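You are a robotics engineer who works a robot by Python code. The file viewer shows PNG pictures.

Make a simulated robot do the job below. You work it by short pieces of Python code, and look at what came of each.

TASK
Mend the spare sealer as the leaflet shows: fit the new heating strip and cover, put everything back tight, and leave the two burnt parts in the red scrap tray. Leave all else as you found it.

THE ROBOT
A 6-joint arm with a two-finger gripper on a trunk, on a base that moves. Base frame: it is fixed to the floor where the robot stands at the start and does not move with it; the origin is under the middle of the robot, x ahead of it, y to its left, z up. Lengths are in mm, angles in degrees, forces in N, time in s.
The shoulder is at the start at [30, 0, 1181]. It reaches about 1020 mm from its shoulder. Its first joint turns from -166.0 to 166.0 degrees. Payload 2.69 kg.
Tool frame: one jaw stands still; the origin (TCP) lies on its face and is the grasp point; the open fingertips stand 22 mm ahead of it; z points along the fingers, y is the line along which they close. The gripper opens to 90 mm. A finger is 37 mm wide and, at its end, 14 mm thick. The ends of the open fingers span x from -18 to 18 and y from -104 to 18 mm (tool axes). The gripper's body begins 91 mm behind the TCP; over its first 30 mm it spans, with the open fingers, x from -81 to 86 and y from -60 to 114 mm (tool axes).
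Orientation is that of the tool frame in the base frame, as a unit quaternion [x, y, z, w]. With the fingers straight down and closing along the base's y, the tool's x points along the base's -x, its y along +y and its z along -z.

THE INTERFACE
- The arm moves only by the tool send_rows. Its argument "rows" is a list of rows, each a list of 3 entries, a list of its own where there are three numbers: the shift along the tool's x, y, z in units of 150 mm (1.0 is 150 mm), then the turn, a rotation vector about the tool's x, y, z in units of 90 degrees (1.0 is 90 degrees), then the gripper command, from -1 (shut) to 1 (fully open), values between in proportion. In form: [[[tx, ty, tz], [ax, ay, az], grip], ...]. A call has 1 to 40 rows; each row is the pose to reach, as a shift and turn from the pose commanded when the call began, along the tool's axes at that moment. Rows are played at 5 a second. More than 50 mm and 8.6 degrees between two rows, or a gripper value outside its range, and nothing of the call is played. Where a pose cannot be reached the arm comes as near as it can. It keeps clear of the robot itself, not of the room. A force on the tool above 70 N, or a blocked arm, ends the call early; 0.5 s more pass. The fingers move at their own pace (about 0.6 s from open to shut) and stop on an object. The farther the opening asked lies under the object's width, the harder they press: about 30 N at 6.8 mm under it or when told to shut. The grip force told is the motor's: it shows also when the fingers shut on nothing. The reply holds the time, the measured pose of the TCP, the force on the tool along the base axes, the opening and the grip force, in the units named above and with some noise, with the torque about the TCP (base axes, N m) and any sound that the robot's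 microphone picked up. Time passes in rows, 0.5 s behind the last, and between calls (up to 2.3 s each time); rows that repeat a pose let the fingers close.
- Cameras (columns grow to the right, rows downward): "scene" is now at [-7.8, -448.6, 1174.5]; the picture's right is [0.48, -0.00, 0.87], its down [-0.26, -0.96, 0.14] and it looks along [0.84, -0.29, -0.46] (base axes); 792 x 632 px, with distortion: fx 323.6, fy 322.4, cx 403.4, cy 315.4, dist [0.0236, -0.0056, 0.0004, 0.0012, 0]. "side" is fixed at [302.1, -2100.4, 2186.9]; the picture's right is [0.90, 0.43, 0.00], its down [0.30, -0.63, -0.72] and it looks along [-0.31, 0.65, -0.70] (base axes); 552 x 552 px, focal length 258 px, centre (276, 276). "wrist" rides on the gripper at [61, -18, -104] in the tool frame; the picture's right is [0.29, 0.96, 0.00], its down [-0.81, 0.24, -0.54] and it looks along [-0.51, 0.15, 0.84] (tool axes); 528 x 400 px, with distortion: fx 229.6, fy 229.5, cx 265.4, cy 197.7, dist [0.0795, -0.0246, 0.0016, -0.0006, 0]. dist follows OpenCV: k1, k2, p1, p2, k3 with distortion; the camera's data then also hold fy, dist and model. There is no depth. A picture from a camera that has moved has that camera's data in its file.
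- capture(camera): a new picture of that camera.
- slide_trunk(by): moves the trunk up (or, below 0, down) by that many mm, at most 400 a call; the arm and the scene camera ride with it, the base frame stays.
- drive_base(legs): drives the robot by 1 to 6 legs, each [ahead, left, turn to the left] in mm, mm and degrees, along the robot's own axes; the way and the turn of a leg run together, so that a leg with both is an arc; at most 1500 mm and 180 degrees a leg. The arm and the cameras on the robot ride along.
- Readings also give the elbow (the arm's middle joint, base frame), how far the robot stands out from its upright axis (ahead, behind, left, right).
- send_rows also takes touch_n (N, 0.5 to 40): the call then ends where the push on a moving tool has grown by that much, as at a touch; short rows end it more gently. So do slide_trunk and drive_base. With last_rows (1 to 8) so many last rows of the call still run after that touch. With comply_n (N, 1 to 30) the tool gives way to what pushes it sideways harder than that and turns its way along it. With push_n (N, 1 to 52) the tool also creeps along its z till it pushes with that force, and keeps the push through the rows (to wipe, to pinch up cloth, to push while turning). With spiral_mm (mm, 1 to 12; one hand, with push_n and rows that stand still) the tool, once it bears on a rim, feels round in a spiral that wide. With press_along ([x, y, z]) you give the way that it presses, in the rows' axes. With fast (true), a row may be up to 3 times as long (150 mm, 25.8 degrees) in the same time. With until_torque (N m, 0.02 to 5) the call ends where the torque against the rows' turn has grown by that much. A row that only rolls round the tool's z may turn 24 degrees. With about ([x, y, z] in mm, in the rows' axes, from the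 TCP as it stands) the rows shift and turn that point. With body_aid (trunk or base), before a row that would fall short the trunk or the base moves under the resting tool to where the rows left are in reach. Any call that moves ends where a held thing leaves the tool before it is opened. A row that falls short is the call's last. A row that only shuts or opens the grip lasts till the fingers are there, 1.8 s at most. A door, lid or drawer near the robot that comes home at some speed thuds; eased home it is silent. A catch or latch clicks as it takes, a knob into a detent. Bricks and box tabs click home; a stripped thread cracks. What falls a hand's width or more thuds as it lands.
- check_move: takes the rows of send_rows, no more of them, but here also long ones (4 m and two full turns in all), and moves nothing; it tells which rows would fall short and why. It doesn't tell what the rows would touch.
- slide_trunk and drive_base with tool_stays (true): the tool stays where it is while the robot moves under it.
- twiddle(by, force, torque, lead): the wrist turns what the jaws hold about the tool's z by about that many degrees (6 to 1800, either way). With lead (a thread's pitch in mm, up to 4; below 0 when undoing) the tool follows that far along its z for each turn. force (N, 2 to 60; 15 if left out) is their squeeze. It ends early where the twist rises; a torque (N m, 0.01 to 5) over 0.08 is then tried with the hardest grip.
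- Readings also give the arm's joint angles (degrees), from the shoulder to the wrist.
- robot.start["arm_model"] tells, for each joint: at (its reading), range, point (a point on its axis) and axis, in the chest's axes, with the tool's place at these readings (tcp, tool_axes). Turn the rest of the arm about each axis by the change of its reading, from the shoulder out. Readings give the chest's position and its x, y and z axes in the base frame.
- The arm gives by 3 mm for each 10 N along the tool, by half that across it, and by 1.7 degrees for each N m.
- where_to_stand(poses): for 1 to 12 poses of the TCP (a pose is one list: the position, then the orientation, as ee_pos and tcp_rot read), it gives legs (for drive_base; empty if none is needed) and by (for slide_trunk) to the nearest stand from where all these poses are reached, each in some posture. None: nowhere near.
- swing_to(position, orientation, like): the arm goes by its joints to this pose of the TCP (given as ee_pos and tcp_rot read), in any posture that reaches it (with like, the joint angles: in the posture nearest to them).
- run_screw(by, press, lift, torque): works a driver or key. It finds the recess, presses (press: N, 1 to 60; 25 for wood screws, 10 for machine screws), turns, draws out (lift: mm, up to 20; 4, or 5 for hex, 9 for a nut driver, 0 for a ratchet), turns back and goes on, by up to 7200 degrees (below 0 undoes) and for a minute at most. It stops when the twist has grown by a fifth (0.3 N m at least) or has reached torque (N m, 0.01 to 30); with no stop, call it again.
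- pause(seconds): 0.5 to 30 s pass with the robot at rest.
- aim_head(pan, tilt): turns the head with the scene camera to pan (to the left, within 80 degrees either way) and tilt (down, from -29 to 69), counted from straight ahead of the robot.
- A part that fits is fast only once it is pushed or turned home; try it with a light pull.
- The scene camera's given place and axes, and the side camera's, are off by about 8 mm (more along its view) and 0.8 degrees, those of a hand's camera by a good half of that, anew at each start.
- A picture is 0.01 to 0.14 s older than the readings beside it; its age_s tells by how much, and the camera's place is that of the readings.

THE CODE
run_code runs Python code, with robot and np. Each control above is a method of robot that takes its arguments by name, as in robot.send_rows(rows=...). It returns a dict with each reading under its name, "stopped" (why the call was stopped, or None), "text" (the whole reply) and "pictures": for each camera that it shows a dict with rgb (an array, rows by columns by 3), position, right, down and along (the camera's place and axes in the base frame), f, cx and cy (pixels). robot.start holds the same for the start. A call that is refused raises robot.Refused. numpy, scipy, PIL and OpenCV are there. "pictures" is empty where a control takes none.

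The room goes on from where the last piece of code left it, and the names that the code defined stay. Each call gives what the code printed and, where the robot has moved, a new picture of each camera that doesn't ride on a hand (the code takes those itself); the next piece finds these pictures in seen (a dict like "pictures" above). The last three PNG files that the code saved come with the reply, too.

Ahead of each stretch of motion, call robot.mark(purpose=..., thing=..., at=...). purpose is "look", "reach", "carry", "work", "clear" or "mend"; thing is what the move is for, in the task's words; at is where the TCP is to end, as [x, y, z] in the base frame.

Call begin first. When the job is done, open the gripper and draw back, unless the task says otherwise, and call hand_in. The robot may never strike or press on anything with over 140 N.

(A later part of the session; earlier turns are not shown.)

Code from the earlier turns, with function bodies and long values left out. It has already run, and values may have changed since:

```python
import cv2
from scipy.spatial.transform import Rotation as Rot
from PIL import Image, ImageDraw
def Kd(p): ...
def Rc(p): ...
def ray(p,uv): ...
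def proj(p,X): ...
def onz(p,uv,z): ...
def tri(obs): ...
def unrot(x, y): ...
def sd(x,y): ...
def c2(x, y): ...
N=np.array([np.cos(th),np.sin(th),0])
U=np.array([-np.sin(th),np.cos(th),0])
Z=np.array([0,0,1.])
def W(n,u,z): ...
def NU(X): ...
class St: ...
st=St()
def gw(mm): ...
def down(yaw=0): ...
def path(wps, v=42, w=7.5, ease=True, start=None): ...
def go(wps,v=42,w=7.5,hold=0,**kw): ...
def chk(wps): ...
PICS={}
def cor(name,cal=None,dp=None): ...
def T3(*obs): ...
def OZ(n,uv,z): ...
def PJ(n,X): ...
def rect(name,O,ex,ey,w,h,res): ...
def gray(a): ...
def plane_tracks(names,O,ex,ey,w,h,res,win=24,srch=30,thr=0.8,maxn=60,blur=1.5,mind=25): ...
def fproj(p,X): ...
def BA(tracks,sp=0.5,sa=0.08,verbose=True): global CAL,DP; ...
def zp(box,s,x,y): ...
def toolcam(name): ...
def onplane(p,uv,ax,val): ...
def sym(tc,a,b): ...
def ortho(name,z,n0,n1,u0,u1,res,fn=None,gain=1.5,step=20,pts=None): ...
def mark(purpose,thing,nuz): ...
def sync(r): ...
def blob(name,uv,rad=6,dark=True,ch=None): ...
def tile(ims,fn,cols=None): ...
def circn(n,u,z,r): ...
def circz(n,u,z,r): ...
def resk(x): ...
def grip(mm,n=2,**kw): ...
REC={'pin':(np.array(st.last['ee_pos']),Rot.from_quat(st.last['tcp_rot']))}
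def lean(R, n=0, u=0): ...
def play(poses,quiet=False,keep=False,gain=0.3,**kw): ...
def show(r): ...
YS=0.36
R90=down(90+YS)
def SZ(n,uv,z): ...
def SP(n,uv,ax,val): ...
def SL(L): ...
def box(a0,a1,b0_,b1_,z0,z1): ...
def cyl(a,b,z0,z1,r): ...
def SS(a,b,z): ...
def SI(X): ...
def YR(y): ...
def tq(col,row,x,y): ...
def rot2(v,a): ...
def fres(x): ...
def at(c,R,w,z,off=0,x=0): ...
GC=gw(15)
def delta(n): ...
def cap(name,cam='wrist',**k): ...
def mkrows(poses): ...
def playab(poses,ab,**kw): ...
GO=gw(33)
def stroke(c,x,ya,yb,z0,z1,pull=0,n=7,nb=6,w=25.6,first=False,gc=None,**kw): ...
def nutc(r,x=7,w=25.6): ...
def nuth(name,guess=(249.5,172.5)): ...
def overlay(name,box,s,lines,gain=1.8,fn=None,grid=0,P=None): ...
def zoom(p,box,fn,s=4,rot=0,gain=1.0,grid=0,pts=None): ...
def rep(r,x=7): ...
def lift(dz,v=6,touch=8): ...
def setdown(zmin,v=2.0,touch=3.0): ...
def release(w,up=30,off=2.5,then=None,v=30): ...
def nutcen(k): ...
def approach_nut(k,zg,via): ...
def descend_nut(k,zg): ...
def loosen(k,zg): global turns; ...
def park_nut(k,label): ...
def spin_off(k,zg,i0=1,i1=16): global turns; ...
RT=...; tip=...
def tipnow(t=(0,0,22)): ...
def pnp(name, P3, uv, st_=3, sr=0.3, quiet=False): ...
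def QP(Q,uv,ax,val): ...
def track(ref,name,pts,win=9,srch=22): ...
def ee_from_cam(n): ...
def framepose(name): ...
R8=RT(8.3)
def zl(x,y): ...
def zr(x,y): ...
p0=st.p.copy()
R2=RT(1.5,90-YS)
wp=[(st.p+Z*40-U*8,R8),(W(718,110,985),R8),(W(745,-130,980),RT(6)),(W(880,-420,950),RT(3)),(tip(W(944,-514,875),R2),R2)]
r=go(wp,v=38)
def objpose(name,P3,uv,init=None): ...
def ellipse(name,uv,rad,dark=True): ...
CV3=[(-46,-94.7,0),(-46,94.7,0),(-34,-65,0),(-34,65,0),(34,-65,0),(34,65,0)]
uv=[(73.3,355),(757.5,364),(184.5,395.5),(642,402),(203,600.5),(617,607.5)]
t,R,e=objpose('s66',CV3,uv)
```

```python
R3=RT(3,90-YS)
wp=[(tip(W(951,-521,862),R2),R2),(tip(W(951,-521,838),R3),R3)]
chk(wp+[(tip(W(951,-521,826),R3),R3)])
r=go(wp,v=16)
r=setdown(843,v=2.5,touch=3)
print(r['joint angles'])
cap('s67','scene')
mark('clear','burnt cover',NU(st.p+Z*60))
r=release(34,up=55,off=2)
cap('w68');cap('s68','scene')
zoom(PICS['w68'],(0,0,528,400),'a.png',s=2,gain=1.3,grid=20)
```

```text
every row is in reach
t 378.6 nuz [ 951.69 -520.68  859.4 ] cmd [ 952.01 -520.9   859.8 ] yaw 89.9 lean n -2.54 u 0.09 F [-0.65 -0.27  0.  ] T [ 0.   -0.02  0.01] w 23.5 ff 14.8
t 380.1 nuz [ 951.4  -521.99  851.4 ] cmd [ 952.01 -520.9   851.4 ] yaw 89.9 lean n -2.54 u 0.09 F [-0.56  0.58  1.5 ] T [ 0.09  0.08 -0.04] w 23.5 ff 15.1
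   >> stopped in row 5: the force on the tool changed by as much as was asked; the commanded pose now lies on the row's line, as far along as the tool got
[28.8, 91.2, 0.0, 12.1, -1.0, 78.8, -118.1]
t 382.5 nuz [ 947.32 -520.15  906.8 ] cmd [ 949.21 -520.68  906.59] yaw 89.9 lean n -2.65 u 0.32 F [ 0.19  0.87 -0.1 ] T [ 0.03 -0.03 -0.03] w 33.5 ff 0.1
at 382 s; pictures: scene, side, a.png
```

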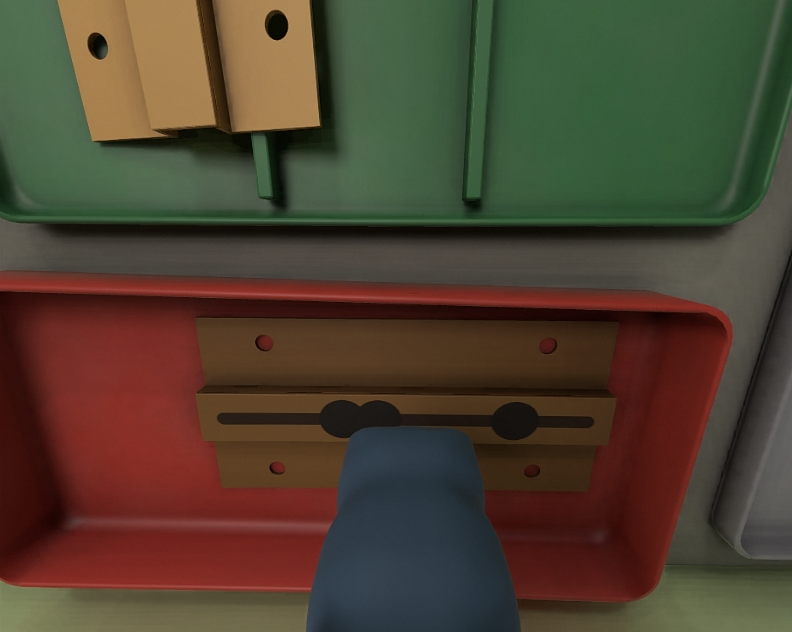

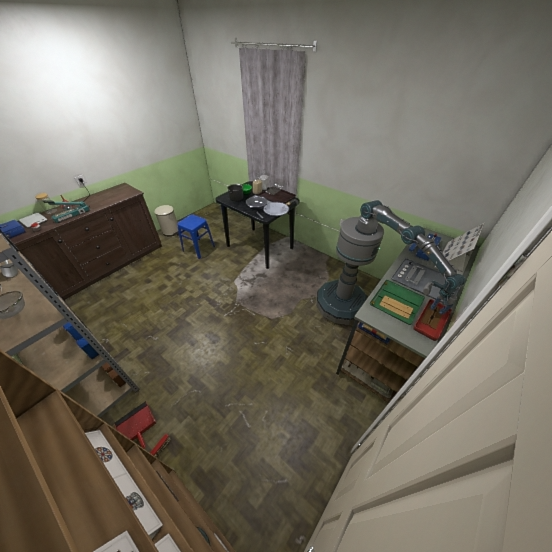

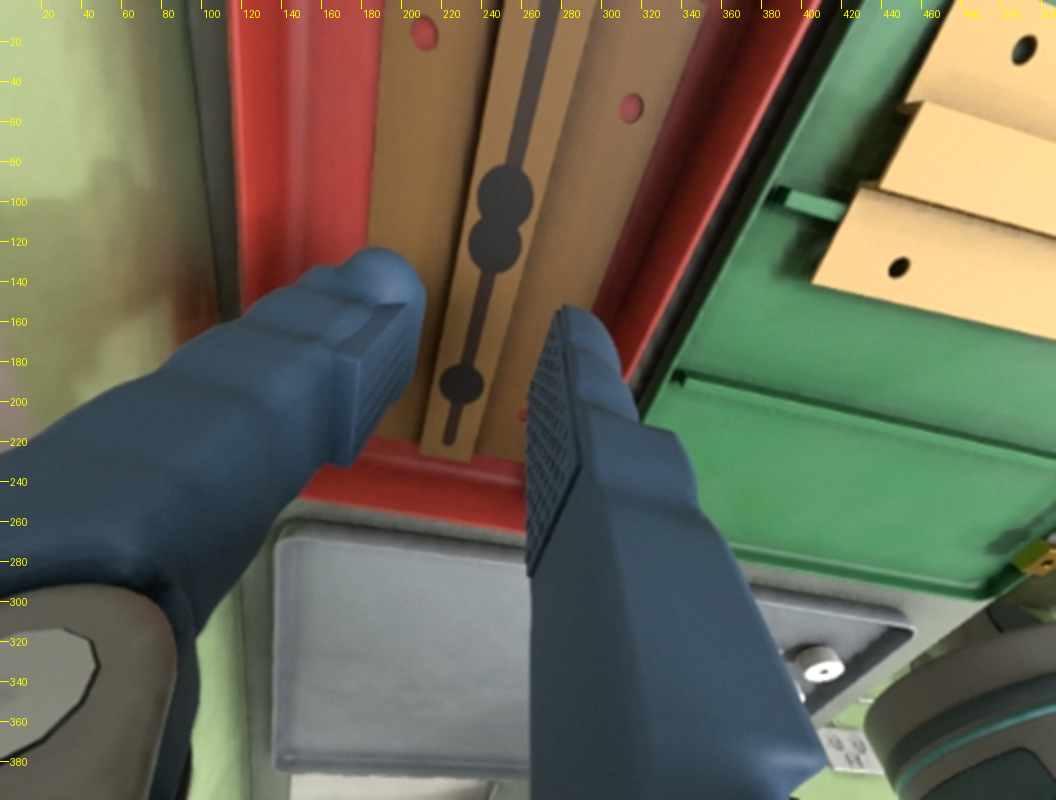

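```python
R6=RT(6)
mark('reach','red cap, left',NU(tip(SS(-9.3,115,887.5),R6)))
r=go([(W(880,-420,960),RT(3,90),gw(30)),(W(740,-130,980),RT(5)),(W(715,130,978),R6,gw(24)),(tip(SS(-13,115,925),R6),R6,gw(24))],v=45)
cap('w69');cap('s69','scene')
L=cyl(0,115,888,901,8)+cyl(0,-115,888,901,8)+box(-8,8,105,125,880.5,888)+[SL([(a,b,893.8)]) for a in(-34,34) for b in(-65,65)]
overlay('w69',(160,100,340,260),5,L,gain=1.5,grid=20,fn='a.png')
overlay('s69',(0,250,500,600),3,L,gain=1.7,grid=20,fn='b.png')
```

```text
t 388.0 nuz [708.97 328.12 944.8 ] cmd [711.16 327.82 946.26] yaw 90.1 lean n -5.69 u -0.24 F [ 0.85  0.32 -0.3 ] T [-0.01 -0.03 -0.02] w 24.1 ff 0.0
at 388 s; pictures: scene, side, a.png, b.png
```

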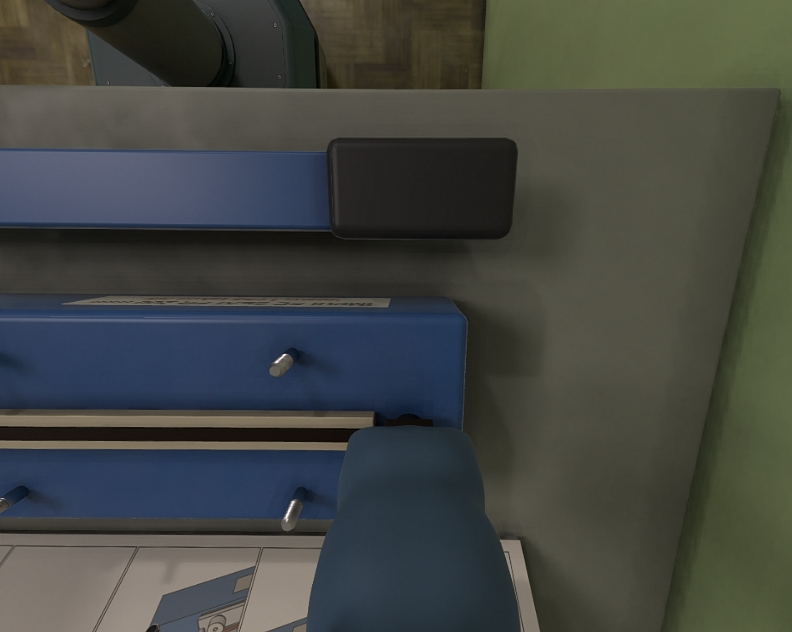

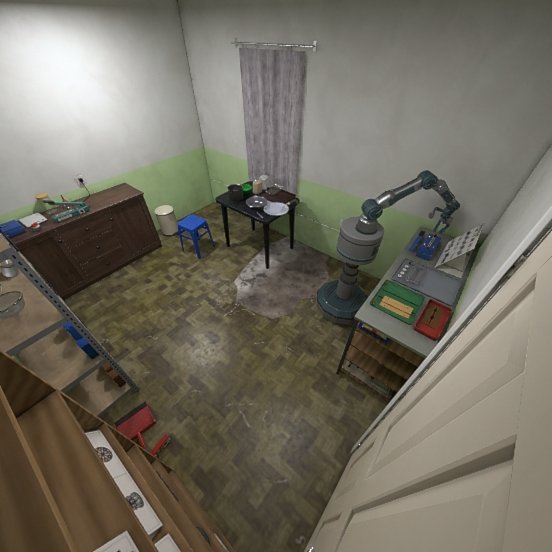

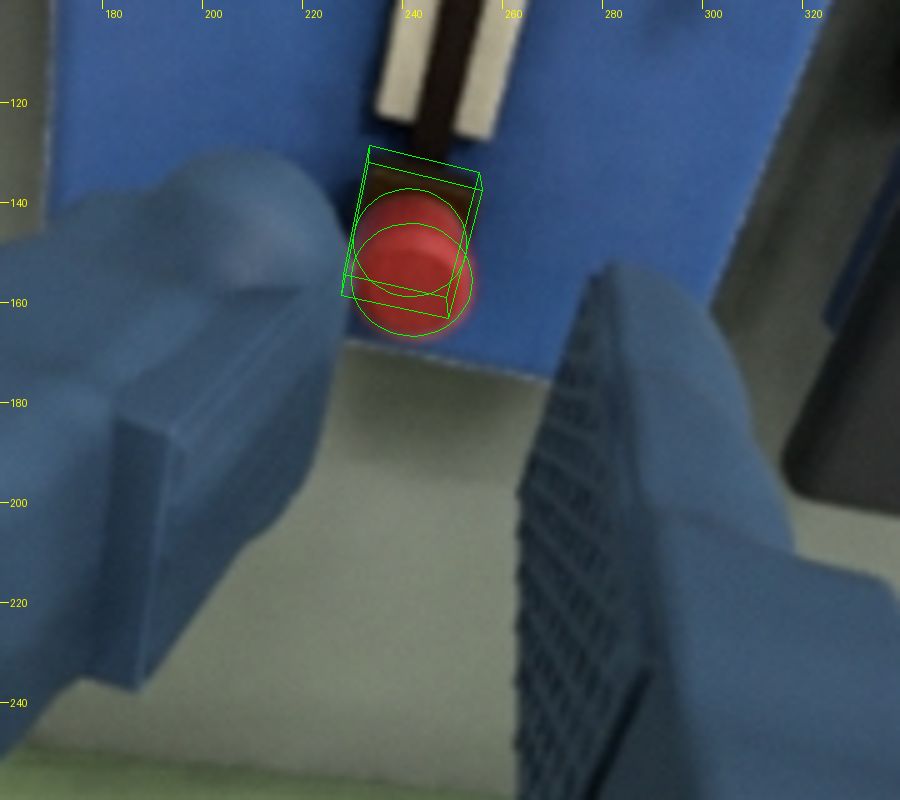

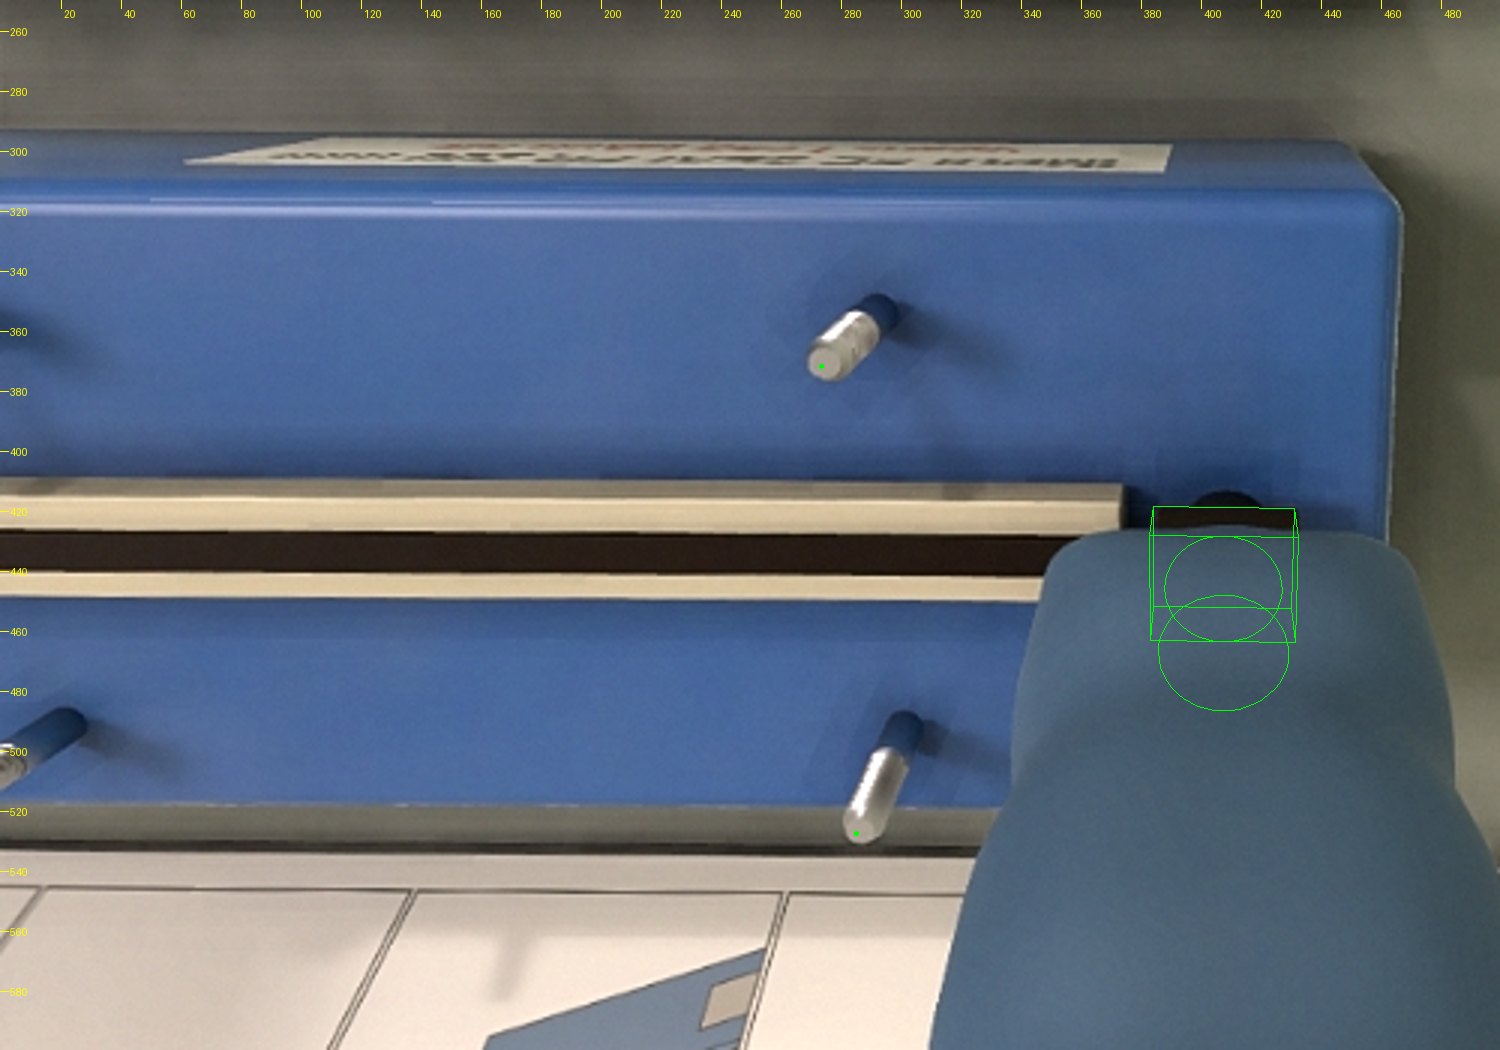

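```python
import inspect
cap('w70'); cap('s70','scene')
Image.fromarray(PICS['w70']['rgb']).resize((1056,800),Image.BICUBIC).save('a.png')
Image.fromarray(PICS['s70']['rgb']).save('b.png')
print(NU(st.p), tipnow(), GO,GC)
```

```text
[711.16 327.82 946.26] [-16.01 115.37 922.91] -0.2666666666666667 -0.6666666666666667
at 388 s; pictures: a.png, b.png
```

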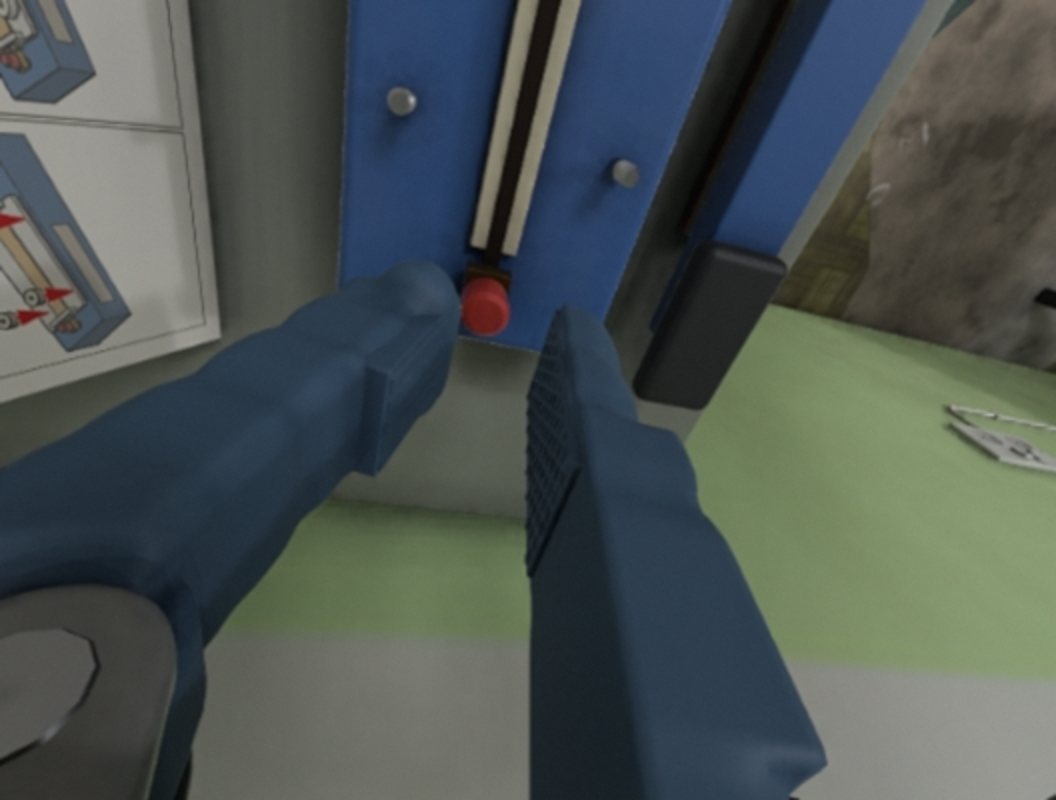

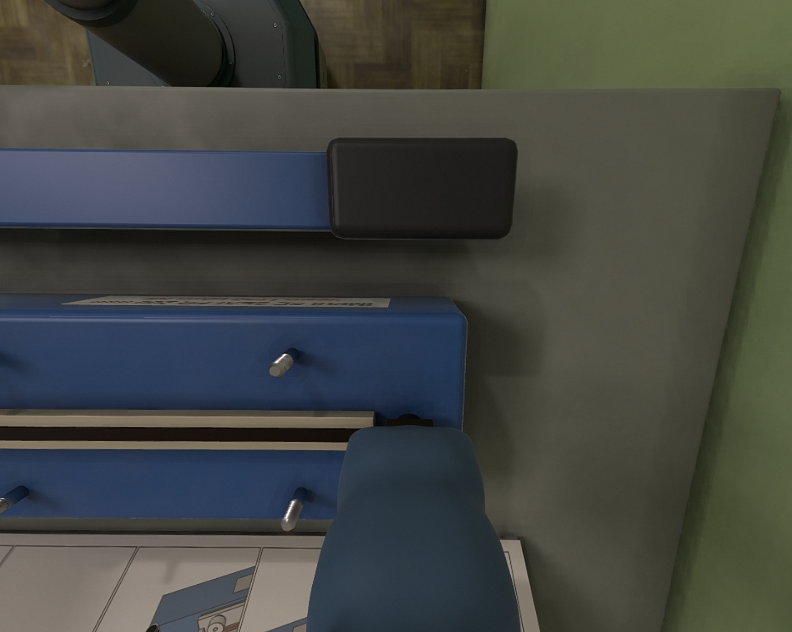

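```python
print([k for k in PICS])
import os
print(sorted(os.listdir('.')))
overlay('w70',(200,110,300,190),8,cyl(0,115,888,903,8)+box(-8,8,105,125,880.5,888),gain=1.6,fn='a.png')
for k,p in PICS.items():
    if k.startswith('s'):
        try:
            q=PJ(k,[(900,190,950)])[0]; d=np.linalg.norm(p['position']-W(900,190,950)); 
            if 0<q[0]<792 and 0<q[1]<632 and (W(900,190,950)-p['position'])@np.array(p['along'])>0: print(k,q.round(),round(d))
        except Exception as e: pass
```

```text
['w1', 's4', 'w2', 's5', 's6', 's3', 'w3', 's7', 'w4', 'w5', 's8', 'w6', 'w7', 'w8', 'w9', 's9', 'w10', 's10', 'w11', 's11', 'w12', 's12', 'w13', 's13', 'w14', 's14', 'w15', 's15', 'w16', 's16', 'w17', 's17', 'w18', 's18', 'w19', 's19', 'w20', 'w21', 's21', 'w22', 's22', 'w23', 's23', 'w24', 's24', 'tmp', 'w25', 's25', 'w26', 's26', 'w27', 's27', 'w28', 's28', 'w29', 's29', 'w30', 's30', 'w31', 's31', 'w32', 's32', 'w33', 's33', 'w34', 's34', 'w35', 's35', 'w36', 's36', 'w37', 'w38', 's38', 'w39', 's39', 'w40', 's40', 'w41', 'w42', 's42', 'w43', 's43', 'w44', 's44', 'w45', 's45', 'w46', 's46', 'w47', 's47', 'w48', 's48', 'w49', 's49', 'w50', 's50', 'w51', 's51', 'w52', 's52', 'w53', 's53', 'w54', 's54', 's55', 's56', 'w57', 's57', 'w58', 's58', 'w59', 's59', 's60', 'w61', 's61', 'w62', 's62', 'w63', 's63', 'w64', 's64', 'w65', 's65', 'w66', 's66', 's67', 'w68', 's68', 'w69', 's69', 'w70', 's70']
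['.link', '.mark', '.new', '.shown', 'a.png', 'b.png', 'c.png', 'now.json', 'pics', 'printed.txt', 's.png', 't.png', 'w.png']
s4 [277.  84.] 616
s5 [382. 326.] 275
s6 [652. 285.] 287
s3 [397. 213.] 1018
s7 [744. 301.] 215
s14 [381. 628.] 379
s23 [290. 417.] 276
s24 [270. 435.] 276
s25 [173. 528.] 278
s26 [132. 563.] 278
s27 [111. 583.] 278
s45 [403. 392.] 296
s47 [430. 104.] 293
s48 [402. 397.] 294
s58 [420. 213.] 291
at 388 s; pictures: a.png
```

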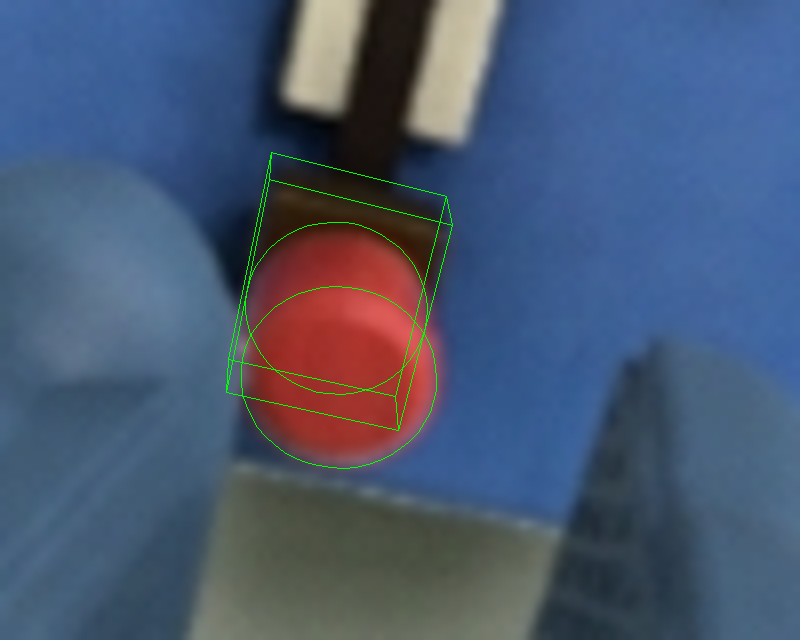

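```python
Image.fromarray(PICS['s5']['rgb']).resize((1584,1264),Image.BICUBIC).save('a.png')
Image.fromarray(PICS['s45']['rgb']).resize((1584,1264),Image.BICUBIC).save('b.png')
```

```text
at 388 s; pictures: a.png, b.png
```

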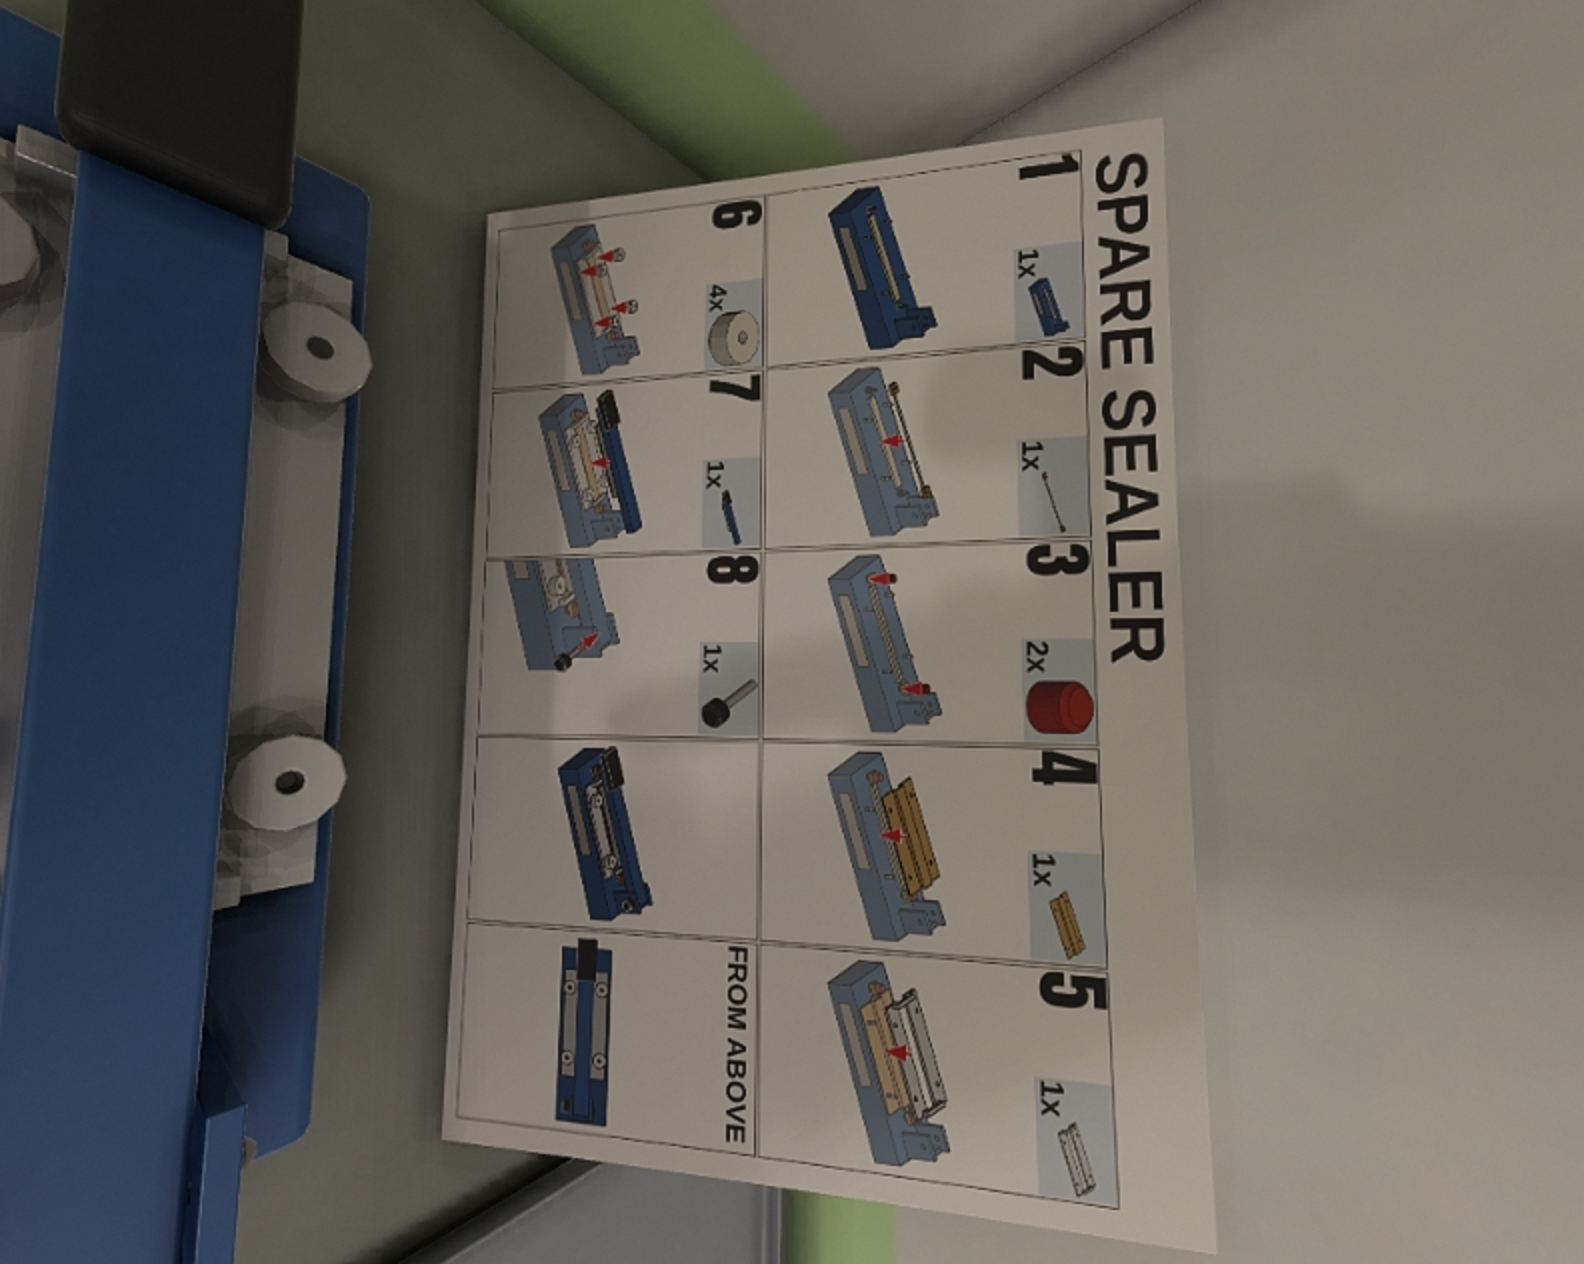

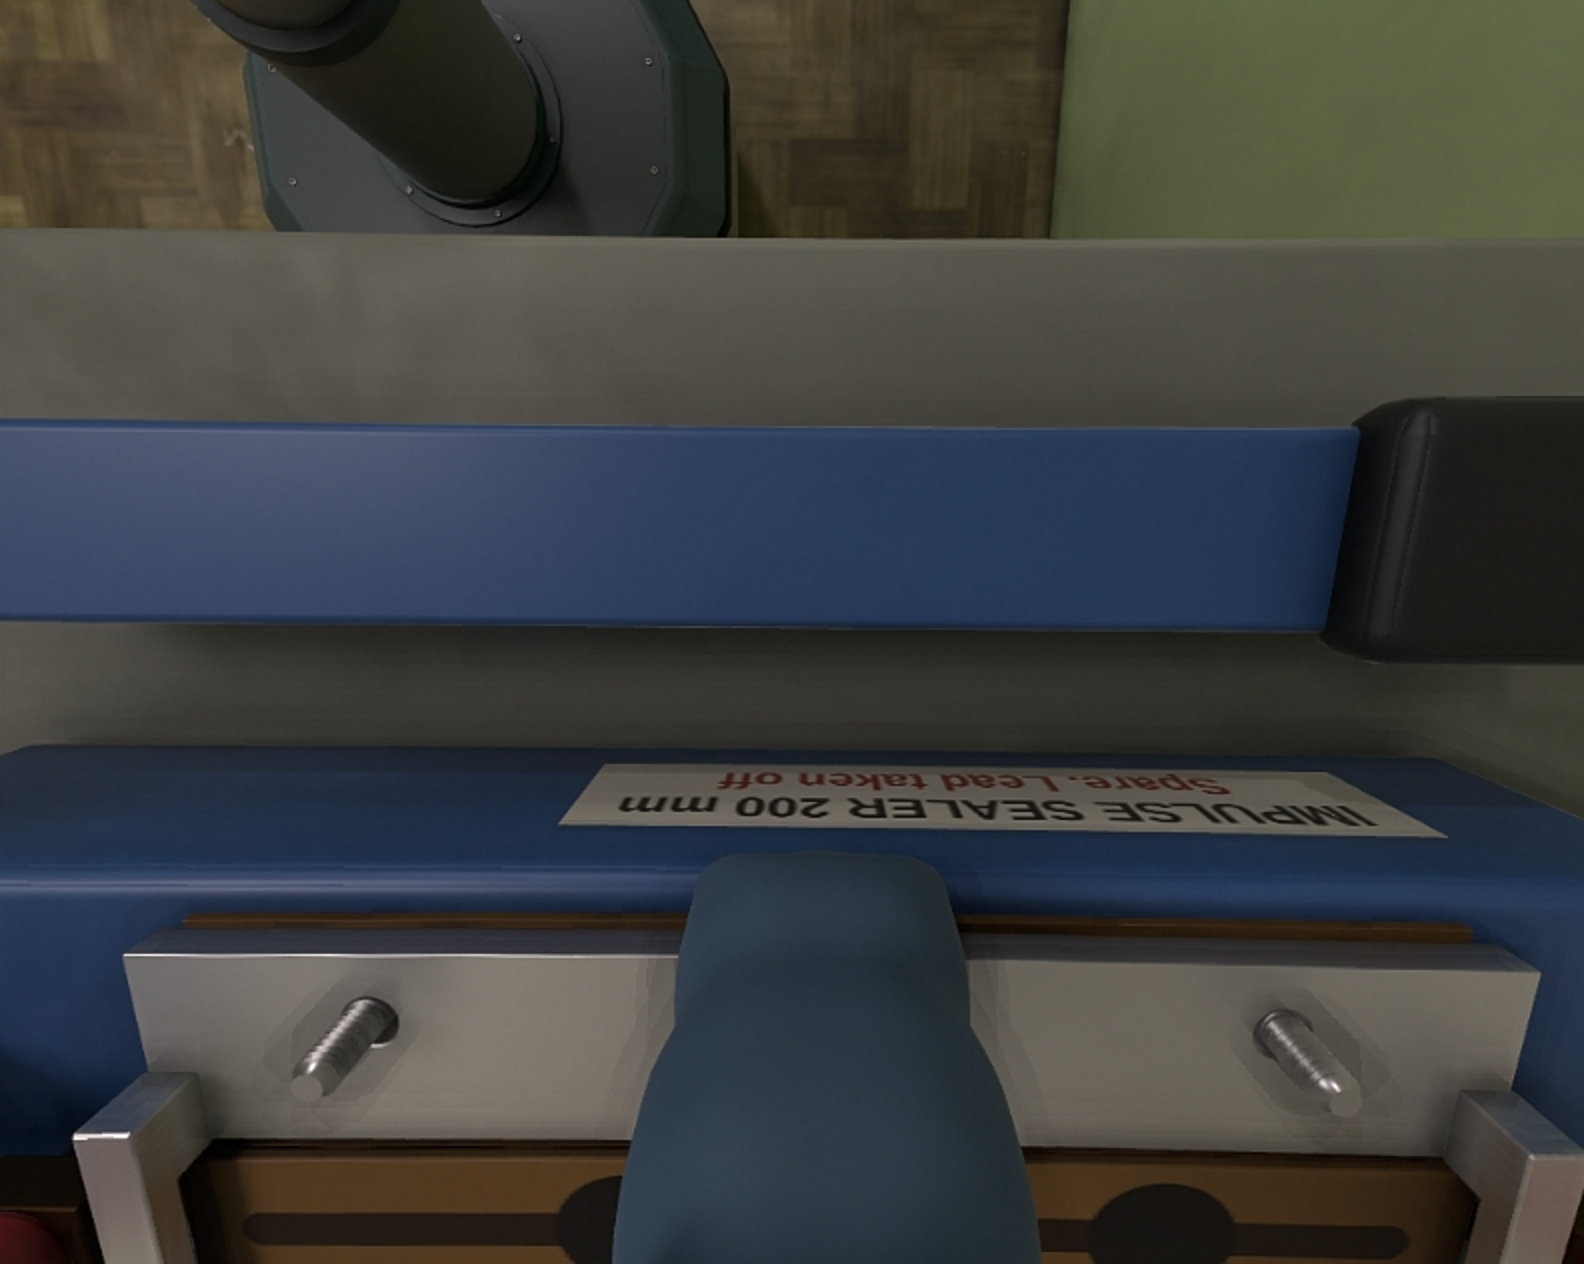

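```python
R3=RT(3,90+YS)
def capgrip(b,x=0,off=0,z=885.5,R=R3): return tip(SS(-8.8-off,b,z),R,(x,0,22))
mark('reach','red cap, left',NU(capgrip(115)))
r=go([(capgrip(115,off=2.6,z=906),R3,gw(24)),(capgrip(115,off=2.2),R3,gw(24))],v=14,touch_n=6)
print(tipnow())
if not r['stopped']:
    r=play([(capgrip(115,off=0.2),R3,gw(24)),(capgrip(115),R3,gw(6)),(capgrip(115),R3,gw(6)),(capgrip(115),R3,gw(6))],keep=True)
    print(tipnow())
cap('w71'); cap('s71','scene')
tile([zoom(PICS['w71'],(190,100,330,220),'/tmp/a.png',s=5,gain=1.6),zoom(PICS['s71'],(320,340,500,500),'/tmp/b.png',s=4,gain=1.8)],'a.png')
```

```text
t 390.0 nuz [713.63 327.67 905.6 ] cmd [713.16 327.7  906.91] yaw 90.8 lean n -3.09 u -0.08 F [0.77 0.2  0.5 ] T [-0.02  0.    0.02] w 24.1 ff 0.1
[-10.36 114.94 883.63]
t 391.1 nuz [715.57 327.75 906.4 ] cmd [715.15 327.72 907.47] yaw 90.8 lean n -2.61 u -0.02 F [1.45 1.2  0.  ] T [0.04 0.01 0.02] w 14.8 ff 25.0
   >> mean force: [2.17, -0.01, -0.08]
[ -8.23 115.03 884.42]
at 391 s; pictures: scene, side, a.png
```

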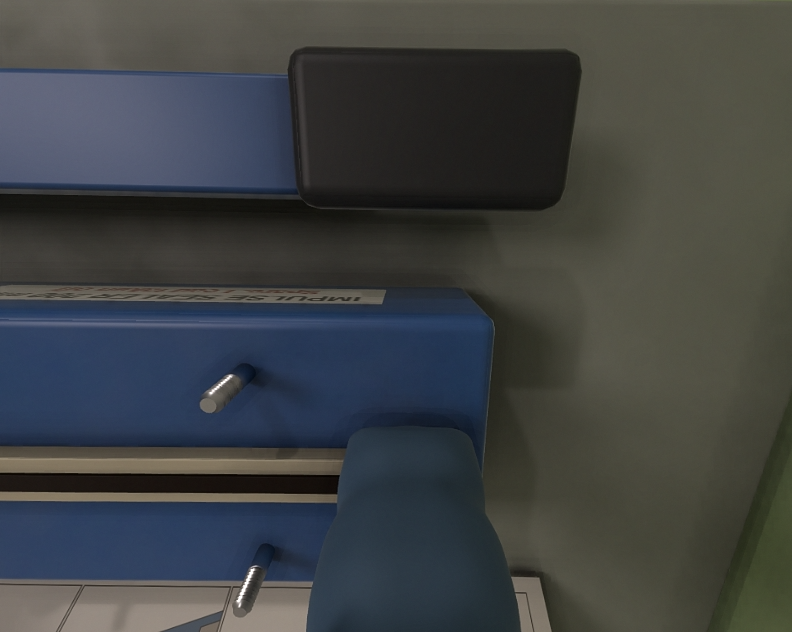

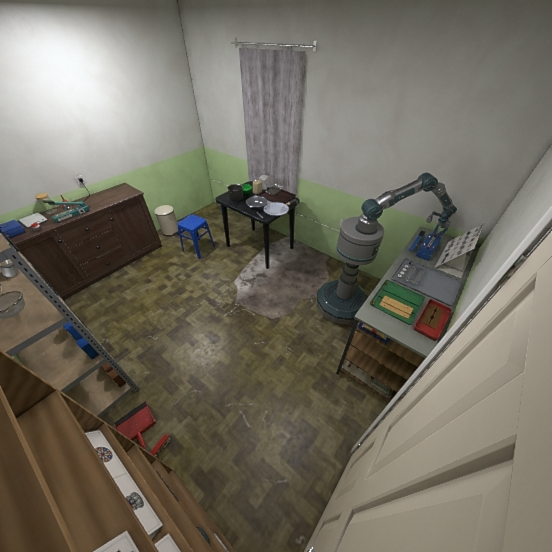

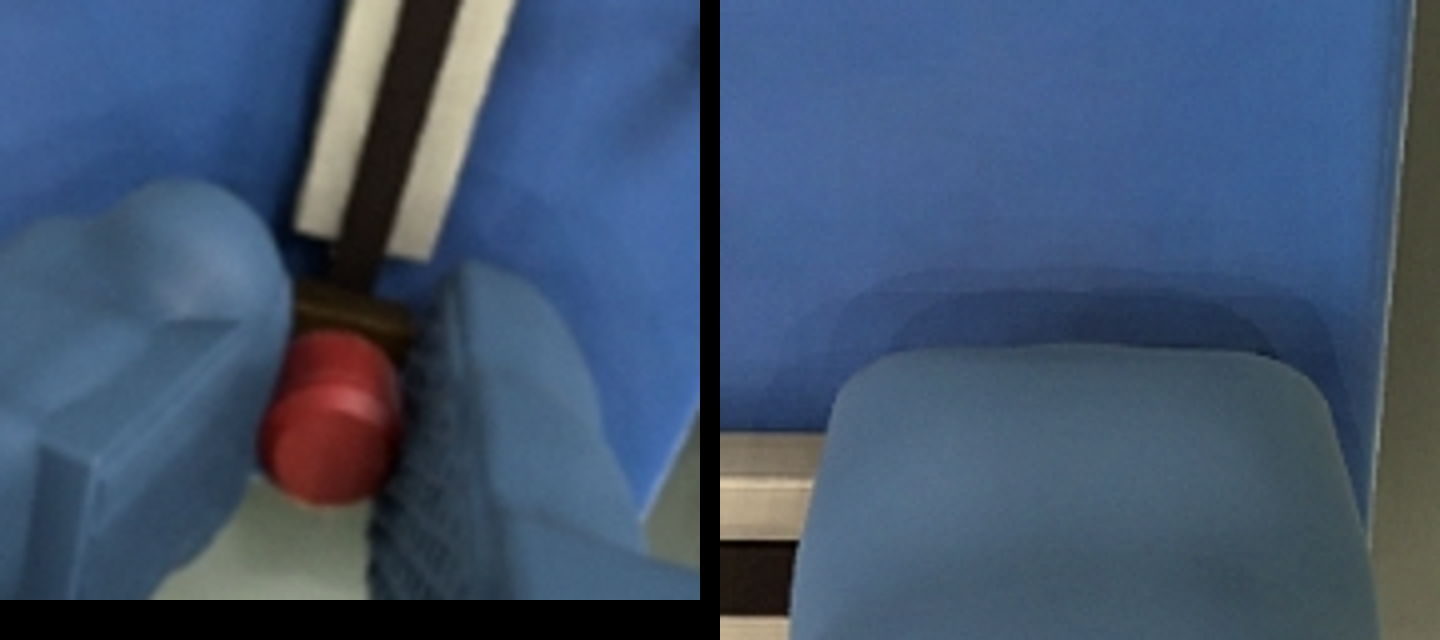

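```python
REC['capL']=(np.array(st.last['ee_pos']),Rot.from_quat(st.last['tcp_rot']))
mark('work','red cap, left',NU(st.p+Z*20))
r=lift(20,v=3.5,touch=18); print(tipnow())
cap('w72'); cap('s72','scene')
tile([zoom(PICS['w72'],(190,100,330,220),'/tmp/a.png',s=5,gain=1.6),zoom(PICS['s72'],(320,340,500,500),'/tmp/b.png',s=4,gain=1.8)],'a.png')
```

```text
t 392.8 nuz [712.74 327.54 926.6 ] cmd [715.15 327.72 927.47] yaw 90.7 lean n -2.61 u -0.02 F [-0.29 -0.49 -0.1 ] T [ 0.01 -0.03  0.  ] w 14.4 ff 25.1
   >> heard: pop
[-11.07 114.84 904.62]
at 393 s; pictures: scene, side, a.png
```

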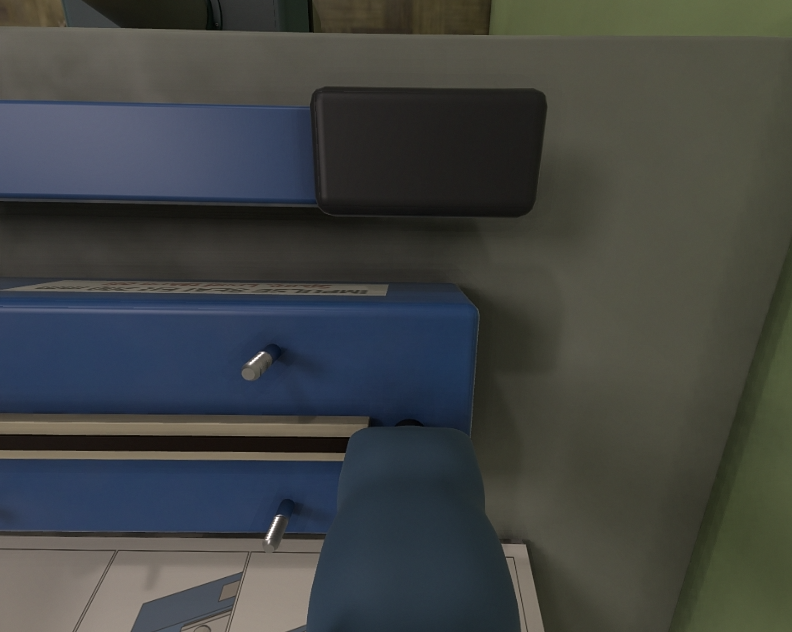

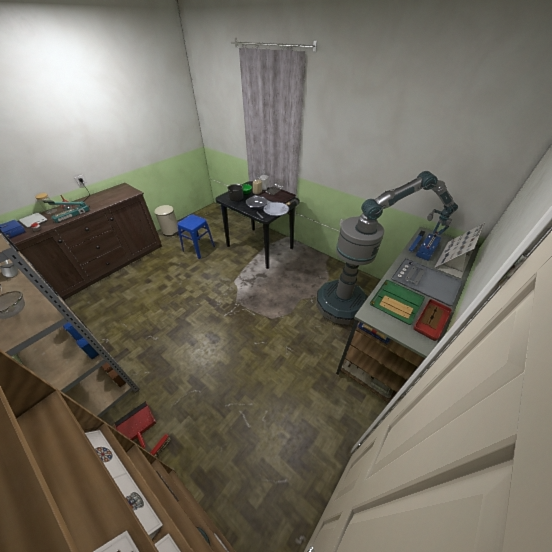

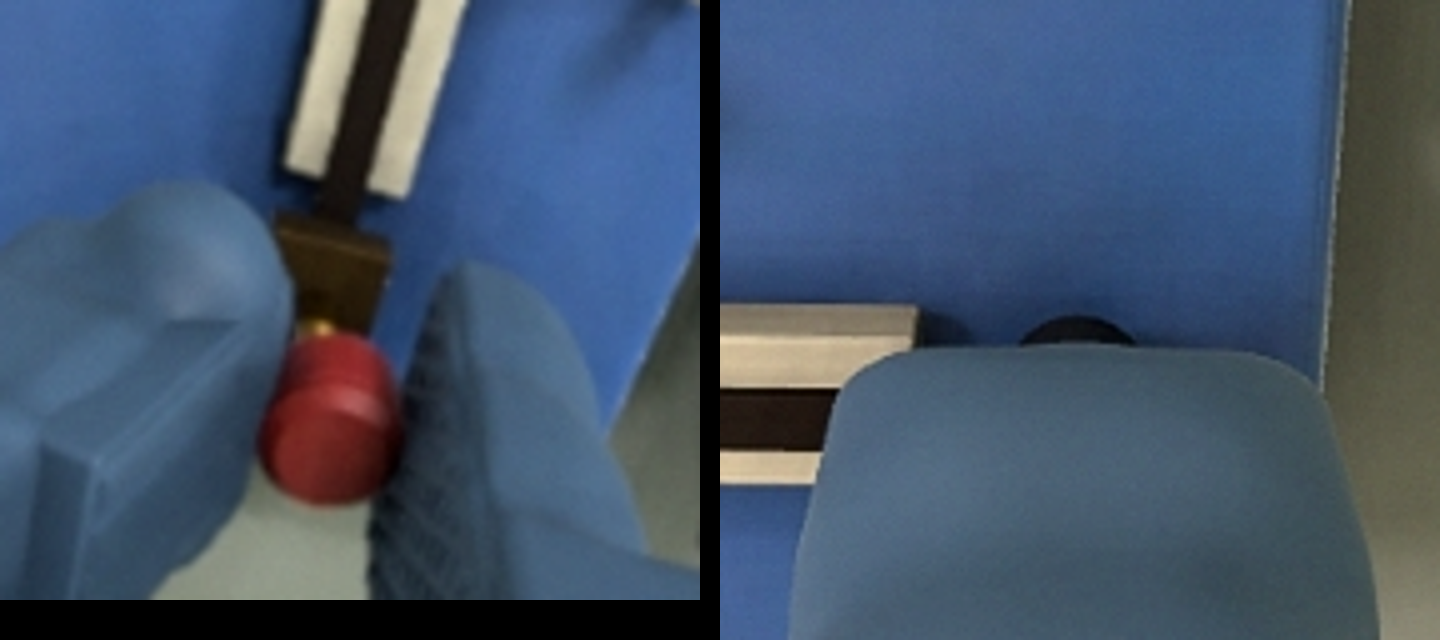

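```python
def seenby(pt,lo=0):
    out=[]
    for k,p in PICS.items():
        try:
            if k=='tmp' or int(k[1:])<lo: continue
            q=PJ(k,[pt])[0]; X=W(*pt)-p['position']; h,w=p['rgb'].shape[:2]
            if 20<q[0]<w-20 and 20<q[1]<h-20 and X@np.array(p['along'])>0.4*np.linalg.norm(X): out.append((k,tuple(int(v) for v in q.round()),round(np.linalg.norm(X))))
        except Exception as e: pass
    return out
print(seenby((850,-150,823),50))
```

```text
[('w61', (23, 182), 237), ('w66', (258, 366), 474), ('w68', (258, 358), 486)]
at 393 s; pictures: none, as the robot has not moved
```

```python
print(seenby((850,-150,823),0))
ortho('w61',823,600,1000,-400,0,0.5,fn='a.png')
ortho('s4',823,560,1060,-760,0,0.6,fn='b.png',step=40)
```

```text
[('w1', (383, 254), 582), ('s4', (65, 272), 462), ('w2', (105, 206), 469), ('s3', (339, 311), 824), ('w3', (60, 205), 406), ('w5', (31, 227), 370), ('w6', (28, 228), 370), ('w7', (40, 266), 410), ('w8', (139, 351), 279), ('w9', (172, 269), 333), ('s9', (558, 601), 297), ('s17', (32, 529), 443), ('w61', (23, 182), 237), ('w66', (258, 366), 474), ('w68', (258, 358), 486)]
at 393 s; pictures: a.png, b.png
```

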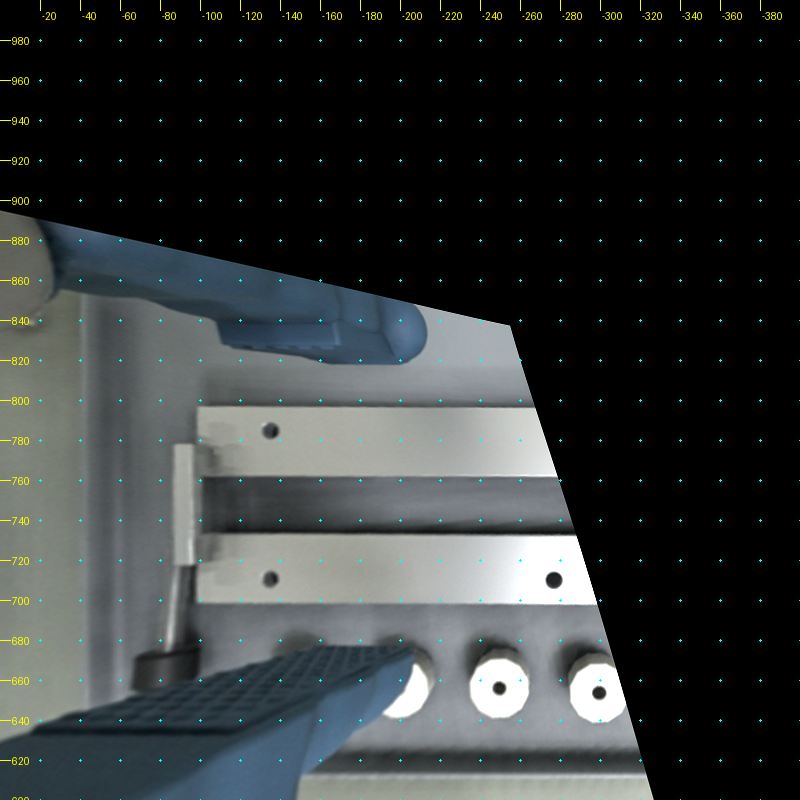

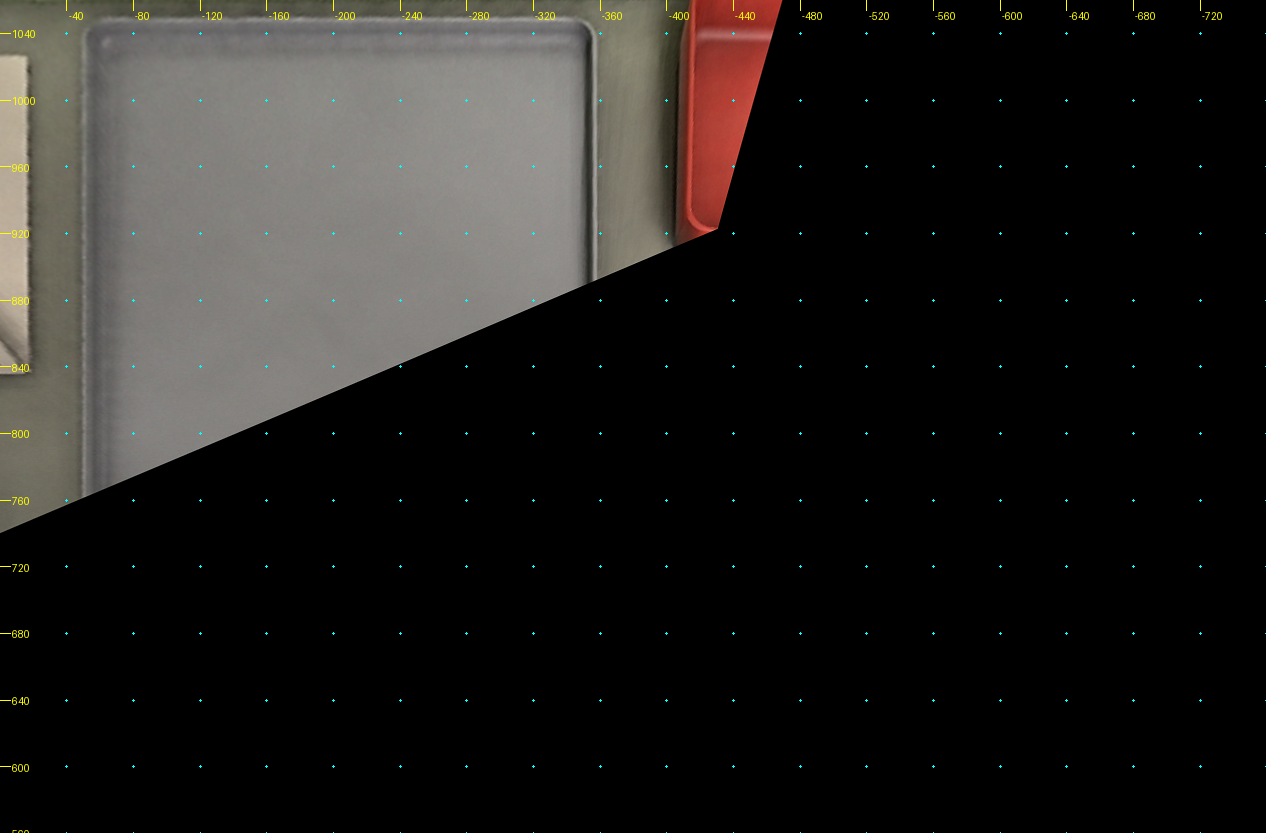

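```python
PC={'L':(850,-140),'R':(850,-195)}
def park_cap(k,label,x=0,pre=[]):
    c=W(*PC[k],0)
    mark('carry',label,NU(at(c,R90,16,845.5,0,x)))
    r=go(pre+[(at(c,R90,16,905,0,x)+15*U-6*N,R90),(at(c,R90,16,851,0,x),R90)])
    if r['stopped']: return r
    r=setdown(842)
    REC['park_cap'+k]=(np.array(r['ee_pos']),Rot.from_quat(r['tcp_rot']))
    return r
r=park_cap('L','red cap, left',pre=[(W(720,305,955),R3),(W(770,60,970),RT(1))])
cap('w73'); cap('s73','scene')
tile([zoom(PICS['w73'],(190,100,330,220),'/tmp/a.png',s=5,gain=1.6)],'a.png')
```

```text
t 396.8 nuz [ 840.27 -140.24  851.1 ] cmd [ 841.48 -140.11  851.03] yaw 90.6 lean n 0.00 u 0.00 F [ 0.73 -0.02  0.7 ] T [0.02 0.01 0.  ] w 14.4 ff 24.2
t 398.4 nuz [ 841.58 -139.28  845.2 ] cmd [ 841.48 -140.11  845.2 ] yaw 90.6 lean n 0.00 u 0.00 F [0.17 0.56 1.2 ] T [-0.02  0.01 -0.01] w 14.4 ff 24.3
   >> stopped in row 5: the force on the tool changed by as much as was asked; the commanded pose now lies on the row's line, as far along as the tool got
at 398 s; pictures: scene, side, a.png
```

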